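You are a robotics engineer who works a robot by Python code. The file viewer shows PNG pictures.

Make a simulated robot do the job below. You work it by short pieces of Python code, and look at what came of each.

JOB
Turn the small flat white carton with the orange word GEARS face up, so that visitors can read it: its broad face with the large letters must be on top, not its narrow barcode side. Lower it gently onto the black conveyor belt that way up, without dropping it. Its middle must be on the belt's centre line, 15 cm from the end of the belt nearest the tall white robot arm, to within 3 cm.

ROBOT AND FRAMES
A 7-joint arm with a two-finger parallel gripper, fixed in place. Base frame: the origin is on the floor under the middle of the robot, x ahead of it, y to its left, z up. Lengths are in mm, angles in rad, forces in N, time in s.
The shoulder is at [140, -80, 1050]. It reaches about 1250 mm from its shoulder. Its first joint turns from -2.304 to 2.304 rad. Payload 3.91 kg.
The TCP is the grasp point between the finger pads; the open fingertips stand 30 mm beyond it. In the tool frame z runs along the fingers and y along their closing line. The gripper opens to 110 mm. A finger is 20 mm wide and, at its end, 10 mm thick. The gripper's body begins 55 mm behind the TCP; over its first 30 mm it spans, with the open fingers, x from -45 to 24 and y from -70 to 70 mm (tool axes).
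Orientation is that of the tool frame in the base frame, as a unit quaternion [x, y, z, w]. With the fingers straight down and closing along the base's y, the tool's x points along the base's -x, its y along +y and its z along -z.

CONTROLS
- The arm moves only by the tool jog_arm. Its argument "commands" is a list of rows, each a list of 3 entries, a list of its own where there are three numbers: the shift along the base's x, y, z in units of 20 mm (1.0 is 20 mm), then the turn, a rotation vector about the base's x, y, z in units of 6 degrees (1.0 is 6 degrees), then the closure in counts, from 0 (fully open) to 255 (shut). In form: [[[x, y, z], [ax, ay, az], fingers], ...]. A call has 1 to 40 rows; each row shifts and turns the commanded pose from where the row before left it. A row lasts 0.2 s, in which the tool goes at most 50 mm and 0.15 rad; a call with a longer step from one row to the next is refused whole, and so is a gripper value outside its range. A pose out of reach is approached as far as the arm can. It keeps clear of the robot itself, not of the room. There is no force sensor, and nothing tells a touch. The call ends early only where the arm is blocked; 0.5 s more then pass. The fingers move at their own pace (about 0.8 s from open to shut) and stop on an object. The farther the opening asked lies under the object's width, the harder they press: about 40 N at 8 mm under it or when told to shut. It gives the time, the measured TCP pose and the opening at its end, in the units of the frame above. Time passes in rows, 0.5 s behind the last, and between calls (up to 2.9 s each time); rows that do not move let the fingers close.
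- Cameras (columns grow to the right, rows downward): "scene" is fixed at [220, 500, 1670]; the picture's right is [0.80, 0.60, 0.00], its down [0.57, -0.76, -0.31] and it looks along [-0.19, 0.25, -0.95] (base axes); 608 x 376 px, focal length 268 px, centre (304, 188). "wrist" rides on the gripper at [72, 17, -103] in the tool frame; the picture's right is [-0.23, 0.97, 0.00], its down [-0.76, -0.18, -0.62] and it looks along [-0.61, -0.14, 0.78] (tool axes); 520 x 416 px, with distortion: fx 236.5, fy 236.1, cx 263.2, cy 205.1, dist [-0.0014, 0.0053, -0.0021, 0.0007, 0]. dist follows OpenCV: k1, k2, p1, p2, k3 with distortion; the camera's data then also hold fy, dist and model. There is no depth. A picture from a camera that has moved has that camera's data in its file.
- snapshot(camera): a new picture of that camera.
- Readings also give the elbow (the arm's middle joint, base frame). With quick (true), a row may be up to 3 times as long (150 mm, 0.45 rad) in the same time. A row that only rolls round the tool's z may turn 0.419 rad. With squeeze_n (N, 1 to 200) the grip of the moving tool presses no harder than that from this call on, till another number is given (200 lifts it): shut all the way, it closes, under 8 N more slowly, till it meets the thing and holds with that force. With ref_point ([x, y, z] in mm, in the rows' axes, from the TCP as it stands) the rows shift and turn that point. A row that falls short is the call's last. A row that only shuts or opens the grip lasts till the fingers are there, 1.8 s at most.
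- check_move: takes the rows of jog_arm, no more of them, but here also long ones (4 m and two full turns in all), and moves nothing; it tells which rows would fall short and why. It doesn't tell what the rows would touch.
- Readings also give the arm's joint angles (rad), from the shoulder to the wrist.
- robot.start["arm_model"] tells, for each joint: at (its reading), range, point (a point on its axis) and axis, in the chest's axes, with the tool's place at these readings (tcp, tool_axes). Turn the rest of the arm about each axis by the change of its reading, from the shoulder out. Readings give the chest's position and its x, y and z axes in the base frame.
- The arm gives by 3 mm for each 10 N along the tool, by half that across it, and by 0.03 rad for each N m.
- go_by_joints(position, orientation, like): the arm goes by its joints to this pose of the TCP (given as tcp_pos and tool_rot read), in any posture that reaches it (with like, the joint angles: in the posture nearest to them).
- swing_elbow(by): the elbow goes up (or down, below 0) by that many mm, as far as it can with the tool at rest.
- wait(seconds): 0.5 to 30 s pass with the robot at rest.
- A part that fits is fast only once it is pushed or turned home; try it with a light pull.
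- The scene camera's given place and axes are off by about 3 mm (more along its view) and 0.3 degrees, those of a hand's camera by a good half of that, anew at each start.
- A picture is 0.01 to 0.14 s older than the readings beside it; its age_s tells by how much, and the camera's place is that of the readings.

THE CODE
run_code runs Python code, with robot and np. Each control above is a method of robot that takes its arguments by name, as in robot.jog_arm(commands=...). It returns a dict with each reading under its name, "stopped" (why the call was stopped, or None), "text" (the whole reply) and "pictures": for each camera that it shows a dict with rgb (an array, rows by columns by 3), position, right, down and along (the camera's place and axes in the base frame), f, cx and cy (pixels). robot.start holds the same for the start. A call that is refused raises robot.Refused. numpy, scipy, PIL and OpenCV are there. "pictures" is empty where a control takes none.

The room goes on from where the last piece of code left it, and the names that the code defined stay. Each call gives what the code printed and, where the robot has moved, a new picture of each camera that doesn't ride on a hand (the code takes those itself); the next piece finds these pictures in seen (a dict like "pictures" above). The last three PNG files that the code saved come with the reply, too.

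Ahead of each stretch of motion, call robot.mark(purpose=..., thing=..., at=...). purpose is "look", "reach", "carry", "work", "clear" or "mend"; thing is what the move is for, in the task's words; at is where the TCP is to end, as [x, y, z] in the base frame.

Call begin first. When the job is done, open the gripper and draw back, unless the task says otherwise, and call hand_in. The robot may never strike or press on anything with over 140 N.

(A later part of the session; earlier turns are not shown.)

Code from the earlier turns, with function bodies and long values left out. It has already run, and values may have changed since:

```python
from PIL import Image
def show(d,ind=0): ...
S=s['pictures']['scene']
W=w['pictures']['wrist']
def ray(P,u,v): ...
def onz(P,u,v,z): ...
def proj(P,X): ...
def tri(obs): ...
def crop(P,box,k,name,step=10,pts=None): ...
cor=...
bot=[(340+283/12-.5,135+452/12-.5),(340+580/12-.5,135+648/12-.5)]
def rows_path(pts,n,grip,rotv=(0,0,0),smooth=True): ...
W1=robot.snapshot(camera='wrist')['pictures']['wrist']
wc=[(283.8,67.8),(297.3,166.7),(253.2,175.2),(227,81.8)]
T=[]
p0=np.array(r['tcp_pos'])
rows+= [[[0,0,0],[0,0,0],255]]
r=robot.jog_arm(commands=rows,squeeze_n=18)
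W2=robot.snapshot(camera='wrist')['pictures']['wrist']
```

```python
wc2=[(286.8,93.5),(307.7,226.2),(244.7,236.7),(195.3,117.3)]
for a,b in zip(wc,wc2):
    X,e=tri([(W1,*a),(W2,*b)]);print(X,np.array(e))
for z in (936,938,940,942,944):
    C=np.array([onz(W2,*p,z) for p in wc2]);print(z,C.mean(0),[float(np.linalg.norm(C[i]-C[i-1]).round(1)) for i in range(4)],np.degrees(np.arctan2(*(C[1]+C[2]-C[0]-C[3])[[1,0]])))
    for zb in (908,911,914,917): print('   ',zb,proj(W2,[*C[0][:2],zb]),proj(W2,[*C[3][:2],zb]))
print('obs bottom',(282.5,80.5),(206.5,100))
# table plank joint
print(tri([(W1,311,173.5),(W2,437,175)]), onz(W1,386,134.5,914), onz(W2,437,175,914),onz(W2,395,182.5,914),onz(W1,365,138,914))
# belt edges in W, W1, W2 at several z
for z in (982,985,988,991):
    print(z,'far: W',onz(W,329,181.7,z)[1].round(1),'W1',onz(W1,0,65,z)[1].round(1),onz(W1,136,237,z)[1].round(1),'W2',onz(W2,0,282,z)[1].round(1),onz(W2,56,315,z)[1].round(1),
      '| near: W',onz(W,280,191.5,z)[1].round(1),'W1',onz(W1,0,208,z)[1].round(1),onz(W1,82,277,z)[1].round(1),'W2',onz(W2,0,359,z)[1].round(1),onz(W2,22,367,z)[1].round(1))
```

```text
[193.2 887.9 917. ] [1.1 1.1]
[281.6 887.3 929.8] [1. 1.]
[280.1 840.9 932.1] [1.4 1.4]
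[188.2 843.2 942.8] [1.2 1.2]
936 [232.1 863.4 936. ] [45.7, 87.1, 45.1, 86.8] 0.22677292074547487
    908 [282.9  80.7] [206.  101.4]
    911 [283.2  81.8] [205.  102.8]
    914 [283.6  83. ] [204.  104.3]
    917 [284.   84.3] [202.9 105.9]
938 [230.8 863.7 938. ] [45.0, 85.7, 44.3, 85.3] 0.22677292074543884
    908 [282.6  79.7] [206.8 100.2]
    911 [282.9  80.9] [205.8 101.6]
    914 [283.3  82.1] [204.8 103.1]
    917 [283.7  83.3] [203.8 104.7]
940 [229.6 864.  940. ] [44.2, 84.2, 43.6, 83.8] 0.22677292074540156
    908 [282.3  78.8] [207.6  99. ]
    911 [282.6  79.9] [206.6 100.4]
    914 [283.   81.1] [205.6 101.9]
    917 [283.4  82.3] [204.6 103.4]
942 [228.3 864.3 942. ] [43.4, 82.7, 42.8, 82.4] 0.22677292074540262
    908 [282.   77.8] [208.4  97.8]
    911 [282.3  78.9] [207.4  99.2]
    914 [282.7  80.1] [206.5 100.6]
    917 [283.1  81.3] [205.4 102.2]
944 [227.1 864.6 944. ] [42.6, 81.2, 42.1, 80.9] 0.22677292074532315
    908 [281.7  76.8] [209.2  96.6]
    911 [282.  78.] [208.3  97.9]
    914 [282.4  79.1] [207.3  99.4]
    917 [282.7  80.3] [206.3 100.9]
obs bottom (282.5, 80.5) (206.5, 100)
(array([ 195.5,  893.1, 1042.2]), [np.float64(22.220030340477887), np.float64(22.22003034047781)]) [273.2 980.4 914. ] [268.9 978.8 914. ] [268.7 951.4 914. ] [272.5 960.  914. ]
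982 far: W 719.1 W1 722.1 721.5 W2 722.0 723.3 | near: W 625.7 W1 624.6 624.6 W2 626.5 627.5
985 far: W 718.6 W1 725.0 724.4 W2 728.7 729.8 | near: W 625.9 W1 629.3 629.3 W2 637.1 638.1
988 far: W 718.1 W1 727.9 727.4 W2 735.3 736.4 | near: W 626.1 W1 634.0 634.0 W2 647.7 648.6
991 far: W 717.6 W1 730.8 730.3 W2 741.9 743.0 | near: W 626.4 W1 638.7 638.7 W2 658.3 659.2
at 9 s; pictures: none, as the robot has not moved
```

```python
p0=np.array(r['tcp_pos'])
rows,Q=rows_path([p0,[232,865,1130],[562,674,1150],[562,674,1050]],18,255)
print(Q, np.linalg.norm(np.diff(Q,axis=0),axis=1).max())
c=robot.check_move(commands=rows);print(c['text'])
clear=min(q[2]-41.5-983 for q in Q if q[1]-23<760);print('clearance',clear)
if 'every row is in reach' in c['text'] and clear>20:
    robot.mark(purpose='carry',thing='white GEARS carton',at=[562,674,1023])
    r=robot.jog_arm(commands=rows);print(r['text'])
    W3=robot.snapshot(camera='wrist')['pictures']['wrist']
    Image.fromarray(W3['rgb']).resize((1040,832),Image.LANCZOS).save('w.png')
```

```text
[[ 231.9  864.8  951.4]
 [ 232.   864.8  955.1]
 [ 232.7  864.4  965.9]
 [ 235.7  862.6  983.4]
 [ 243.5  858.1 1005.8]
 [ 258.3  849.7 1030.2]
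 [ 280.3  836.9 1053.5]
 [ 308.4  820.7 1073.5]
 [ 340.9  801.9 1089.3]
 [ 375.8  781.7 1100.6]
 [ 411.7  761.  1107.5]
 [ 446.9  740.6 1109.9]
 [ 479.9  721.5 1108.2]
 [ 509.3  704.5 1102.2]
 [ 533.5  690.5 1092.2]
 [ 550.8  680.5 1078.7]
 [ 559.6  675.4 1064.2]
 [ 561.8  674.1 1053.7]
 [ 562.   674.  1050. ]] 41.97461482903297
every row is in reach
clearance 25.5
time: 12.6
tcp_pos: [561.1, 675.4, 1051.5]
tool_rot: [0.0, 1.0, 0.0, -0.001]
gripper_width: 45.4
joint angles: [-1.028, 0.726, 0.056, 1.279, -0.042, 1.138, 1.087]
elbow: [343.0, 258.1, 1426.3]
joints allow a turn about the tool's z of: [2.443, -4.538]
chest position: [140.6, 0.3, 1049.1]
chest axes: [[1.0, -0.0002, -0.0001], [0.0002, 1.0, -0.0001], [0.0001, 0.0001, 1.0]]
at 13 s; pictures: scene, w.png
```

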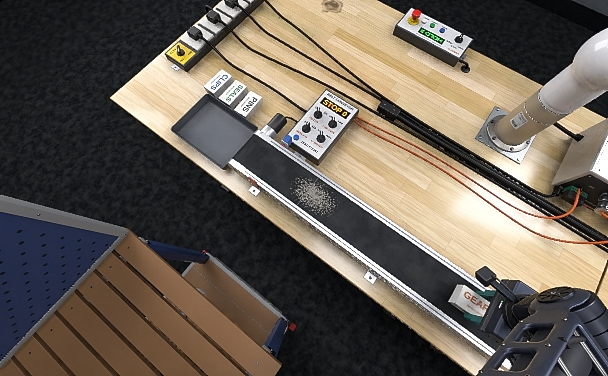

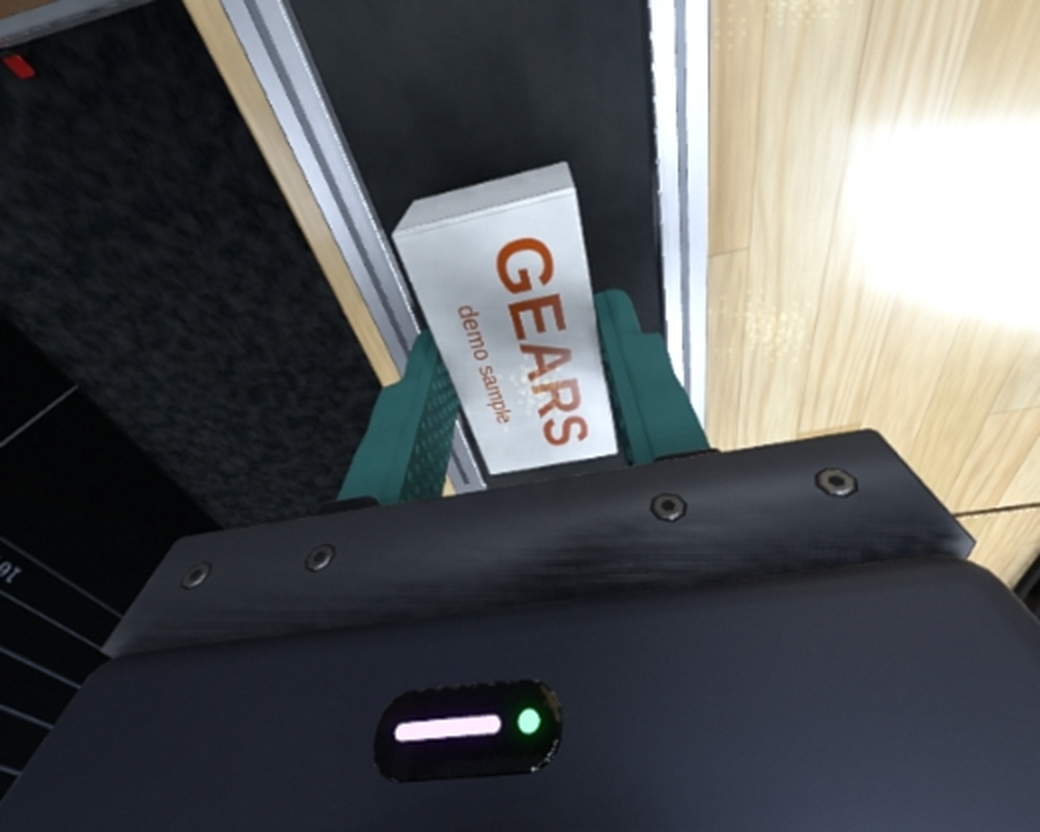

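```python
for z in (979,982,985):
    print(z,'far',onz(W3,324.5,5,z),onz(W3,331,150,z),'near',onz(W3,145,5,z),onz(W3,196,115,z),'slot end near',onz(W3,234,242,z))
print('slot end scene',onz(S,493.8,353.8,988),onz(S,493.8,353.8,982))
print('tri slot end',tri([(S,493.8,353.8),(W3,234,242)]))
print('left slot end',onz(W,252,98.5,982),onz(W,330.3,78.5,982),'left tangent',onz(W,251,70,982),onz(W,322,54,982),'left end',onz(W,248,43.5,957),onz(W,317,24,957))
crop(W3,(190,190,290,260),10,'a.png',10)
S3=seen['scene']
crop(S3,(430,260,530,340),10,'b.png',10,[proj(S3,[561+dx-1,674.2+dy,1038]) for dx in(-43,43) for dy in (-22.5,22.5)])
```

```text
979 far [492.1 726.2 979. ] [582.2 725.3 979. ] near [469.2 627.5 979. ] [532.2 631.3 979. ] slot end near [667.3 617.5 979. ]
982 far [492.  725.6 982. ] [580.6 724.7 982. ] near [469.5 628.6 982. ] [531.4 632.3 982. ] slot end near [664.2 618.8 982. ]
985 far [492. 725. 985.] [579.  724.1 985. ] near [469.9 629.7 985. ] [530.7 633.4 985. ] slot end near [661.2 620.  985. ]
slot end scene [658.1 621.9 988. ] [662.  622.9 982. ]
tri slot end (array([657.5, 621.7, 988.7]), [np.float64(0.12541071905780782), np.float64(0.12541071905783402)])
left slot end [-73.2 616.6 982. ] [-73.4 731.2 982. ] left tangent [-109.4  624.8  982. ] [-105.6  722.   982. ] left end [-138.1  627.1  957. ] [-137.5  722.5  957. ]
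at 13 s; pictures: a.png, b.png
```

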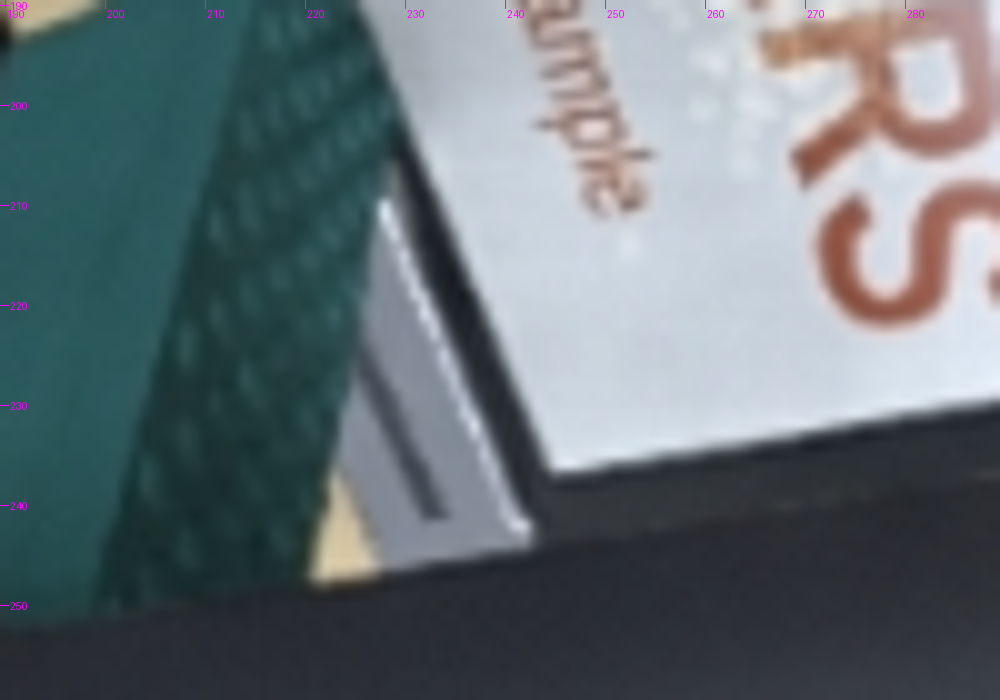

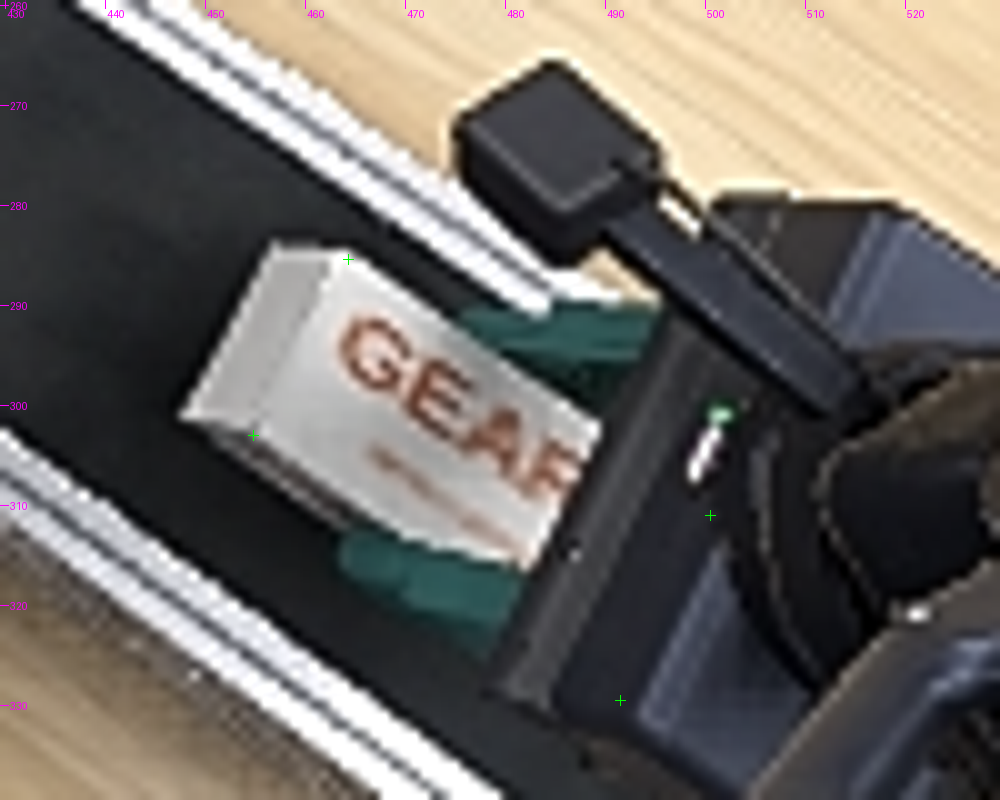

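```python
p0=np.array(r['tcp_pos'])
robot.mark(purpose='carry',thing='white GEARS carton',at=[567,677,1022])
# commanded pose is about [562, 674, 1050]; measured p0
rows,Q=rows_path([p0,[567,677.3,1042],[567,677.3,1023]],8,255)
r=robot.jog_arm(commands=rows);print(r['text'])
W4=robot.snapshot(camera='wrist')['pictures']['wrist']
Image.fromarray(W4['rgb']).resize((1040,832),Image.LANCZOS).save('w.png')
crop(W4,(185,70,325,250),6,'a.png',10,wc2)
crop(seen['scene'],(430,260,530,340),10,'b.png',10)
```

```text
time: 14.4
tcp_pos: [567.2, 675.3, 1026.1]
tool_rot: [0.0, 1.0, 0.0, -0.001]
gripper_width: 45.4
joint angles: [-1.025, 0.754, 0.056, 1.281, -0.042, 1.108, 1.082]
elbow: [346.2, 263.3, 1413.0]
joints allow a turn about the tool's z of: [2.443, -4.538]
chest position: [140.4, 0.2, 1049.1]
chest axes: [[1.0, -0.0002, 0.0001], [0.0002, 1.0, 0.0001], [-0.0001, -0.0001, 1.0]]
at 14 s; pictures: scene, w.png, a.png, b.png
```

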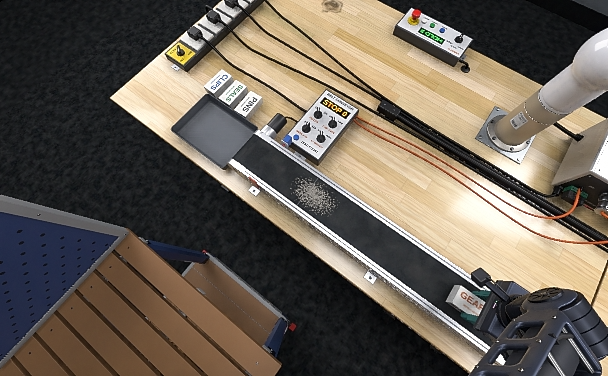

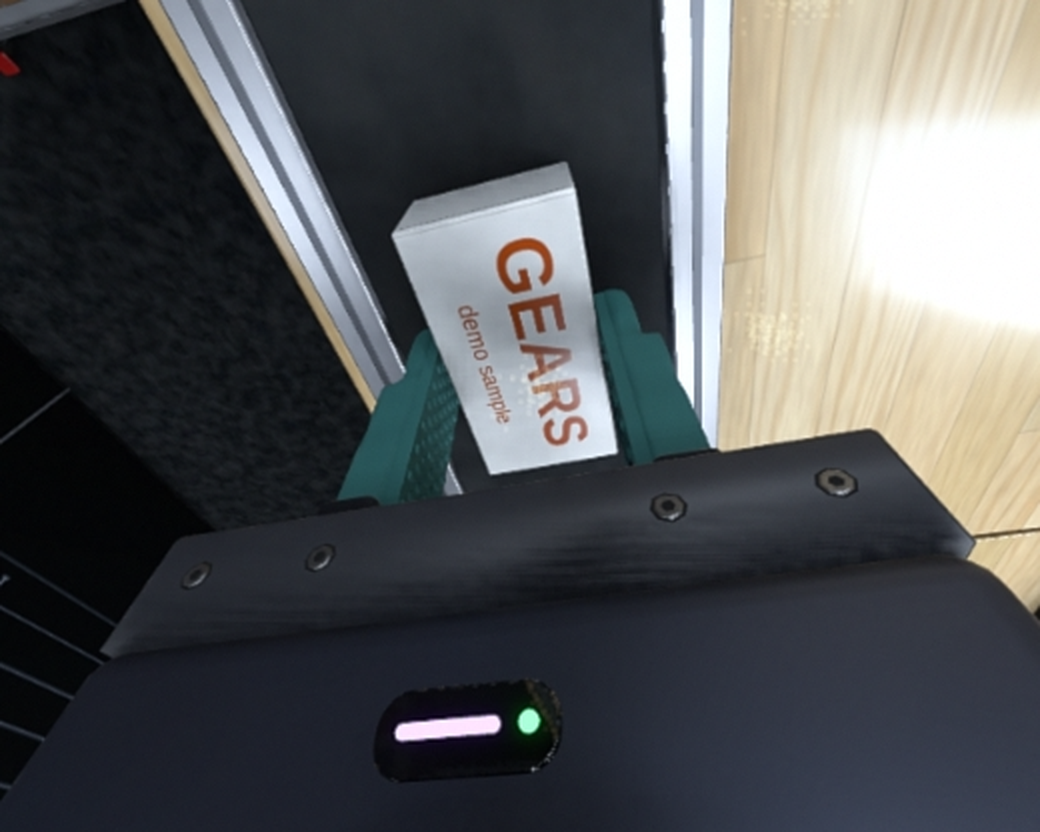

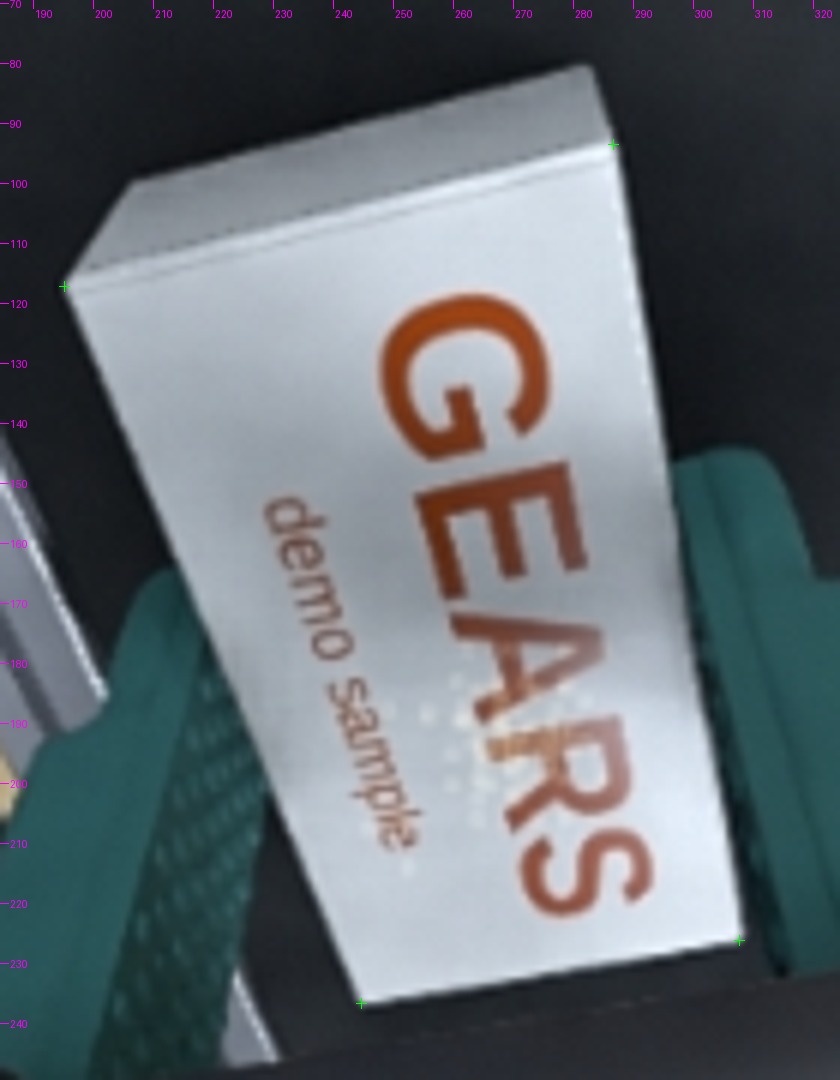

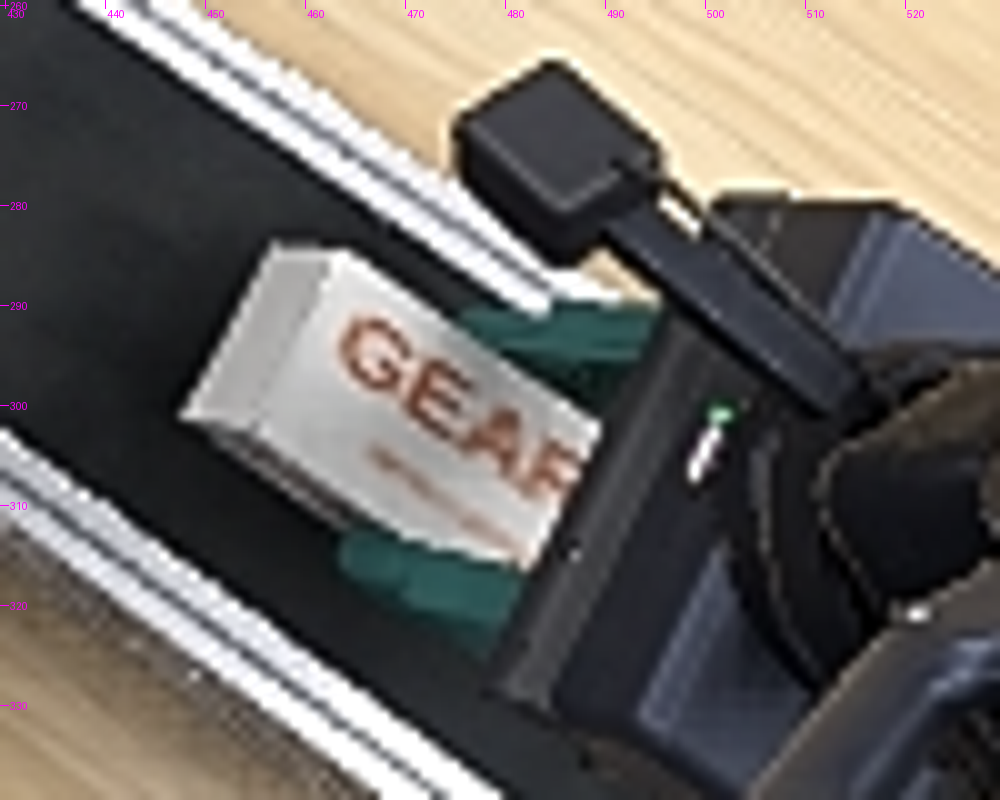

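```python
p0=np.array(r['tcp_pos'])
robot.mark(purpose='clear',thing='white GEARS carton',at=[567,676,1170])
up,Q=rows_path([p0,p0+[0,0,147]],8,[70,70,60,45,30,15,0,0])
rows=[[[0,0,0],[0,0,0],70]]+up
r=robot.jog_arm(commands=rows);print(r['text'])
W5=robot.snapshot(camera='wrist')['pictures']['wrist']
S5=robot.snapshot(camera='scene')['pictures']['scene']
Image.fromarray(W5['rgb']).resize((1040,832),Image.LANCZOS).save('w.png')
crop(S5,(430,260,560,376),8,'b.png',10)
```

```text
time: 17.1
tcp_pos: [567.2, 676.2, 1166.8]
tool_rot: [0.0, 1.0, 0.002, 0.0]
gripper_width: 109.3
joint angles: [-1.025, 0.674, 0.059, 1.131, -0.038, 1.333, 1.079]
elbow: [330.1, 237.5, 1445.6]
joints allow a turn about the tool's z of: [2.094, -4.538]
chest position: [140.5, 0.3, 1049.1]
chest axes: [[1.0, -0.0002, -0.0001], [0.0002, 1.0, -0.0001], [0.0001, 0.0001, 1.0]]
at 17 s; pictures: scene, w.png, b.png
```

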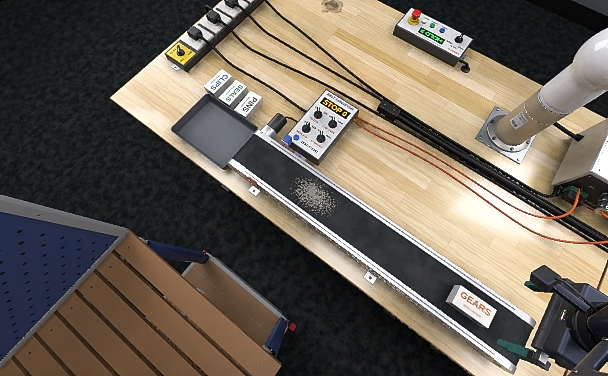

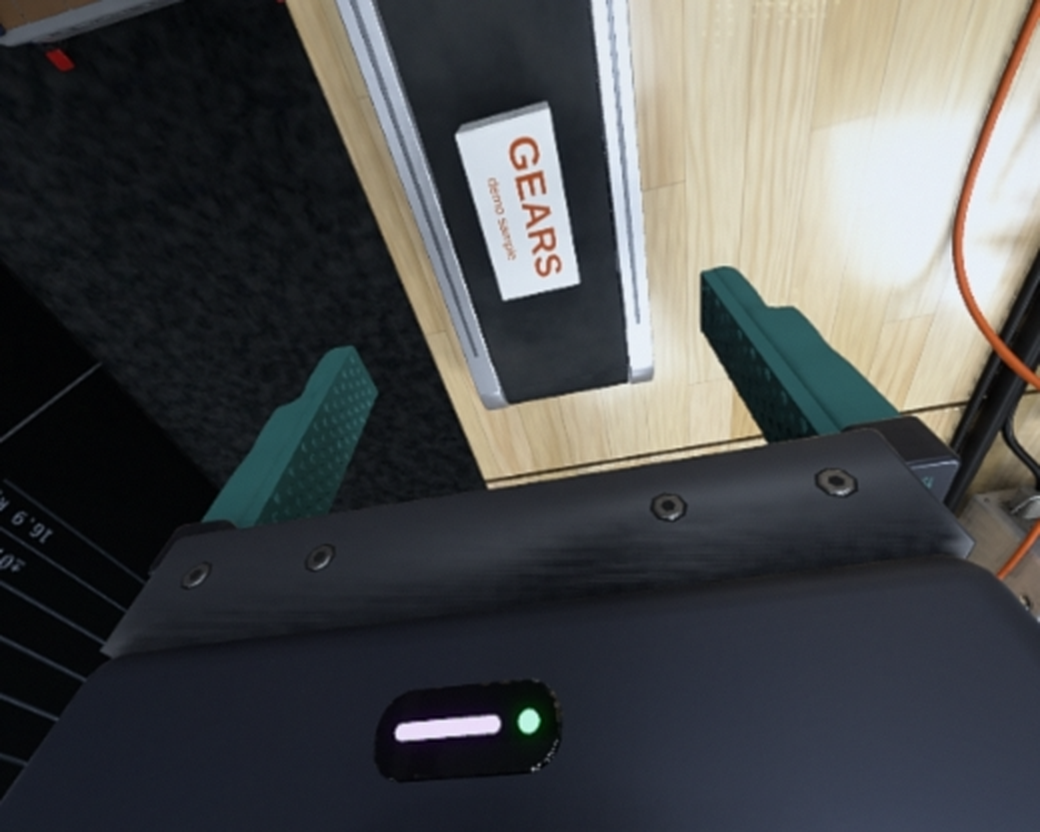

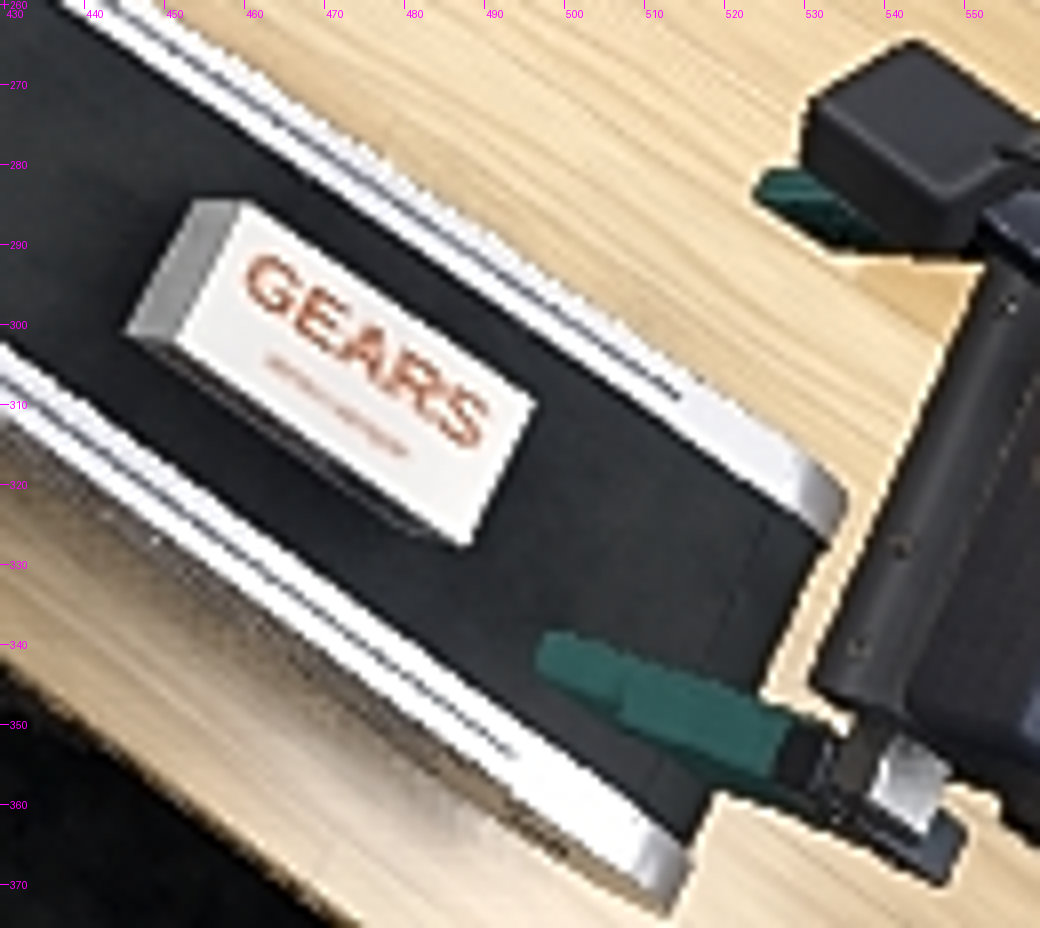

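```python
sc=[(460.3,284.5),(496.7,309.7),(488,327.8),(451,302.3)]
wf=[(274.7,54.5),(289.5,141.3),(251.2,149.5),(227.5,66.7)]
T=np.array([tri([(S5,*a),(W5,*b)])[0] for a,b in zip(sc,wf)]);print(T,T.mean(0))
m=np.mean([onz(W5,*p,1013) for p in wf],0);print('wrist middle',m)
print('edges',onz(W5,304,110,985),onz(W5,222,110,985))
print('belt end (silhouette)',onz(W5,283,195.5,975),onz(W5,283,195.5,985))
ms=np.mean([onz(S5,*p,1016) for p in sc],0);print('scene middle',ms)
```

```text
[[ 522.5  699.7 1011.6]
 [ 604.   698.1 1024.6]
 [ 605.6  654.2 1021.5]
 [ 522.3  653.3 1012.3]] [ 563.6  676.3 1017.5]
wrist middle [ 566.7  675.3 1013. ]
edges [588.5 721.  985. ] [566.7 627.9 985. ]
belt end (silhouette) [712.2 674.9 975. ] [704.8 675.5 985. ]
scene middle [ 563.9  677.4 1016. ]
at 17 s; pictures: none, as the robot has not moved
```

Request:
hand_in()

```text
Handed in.
```

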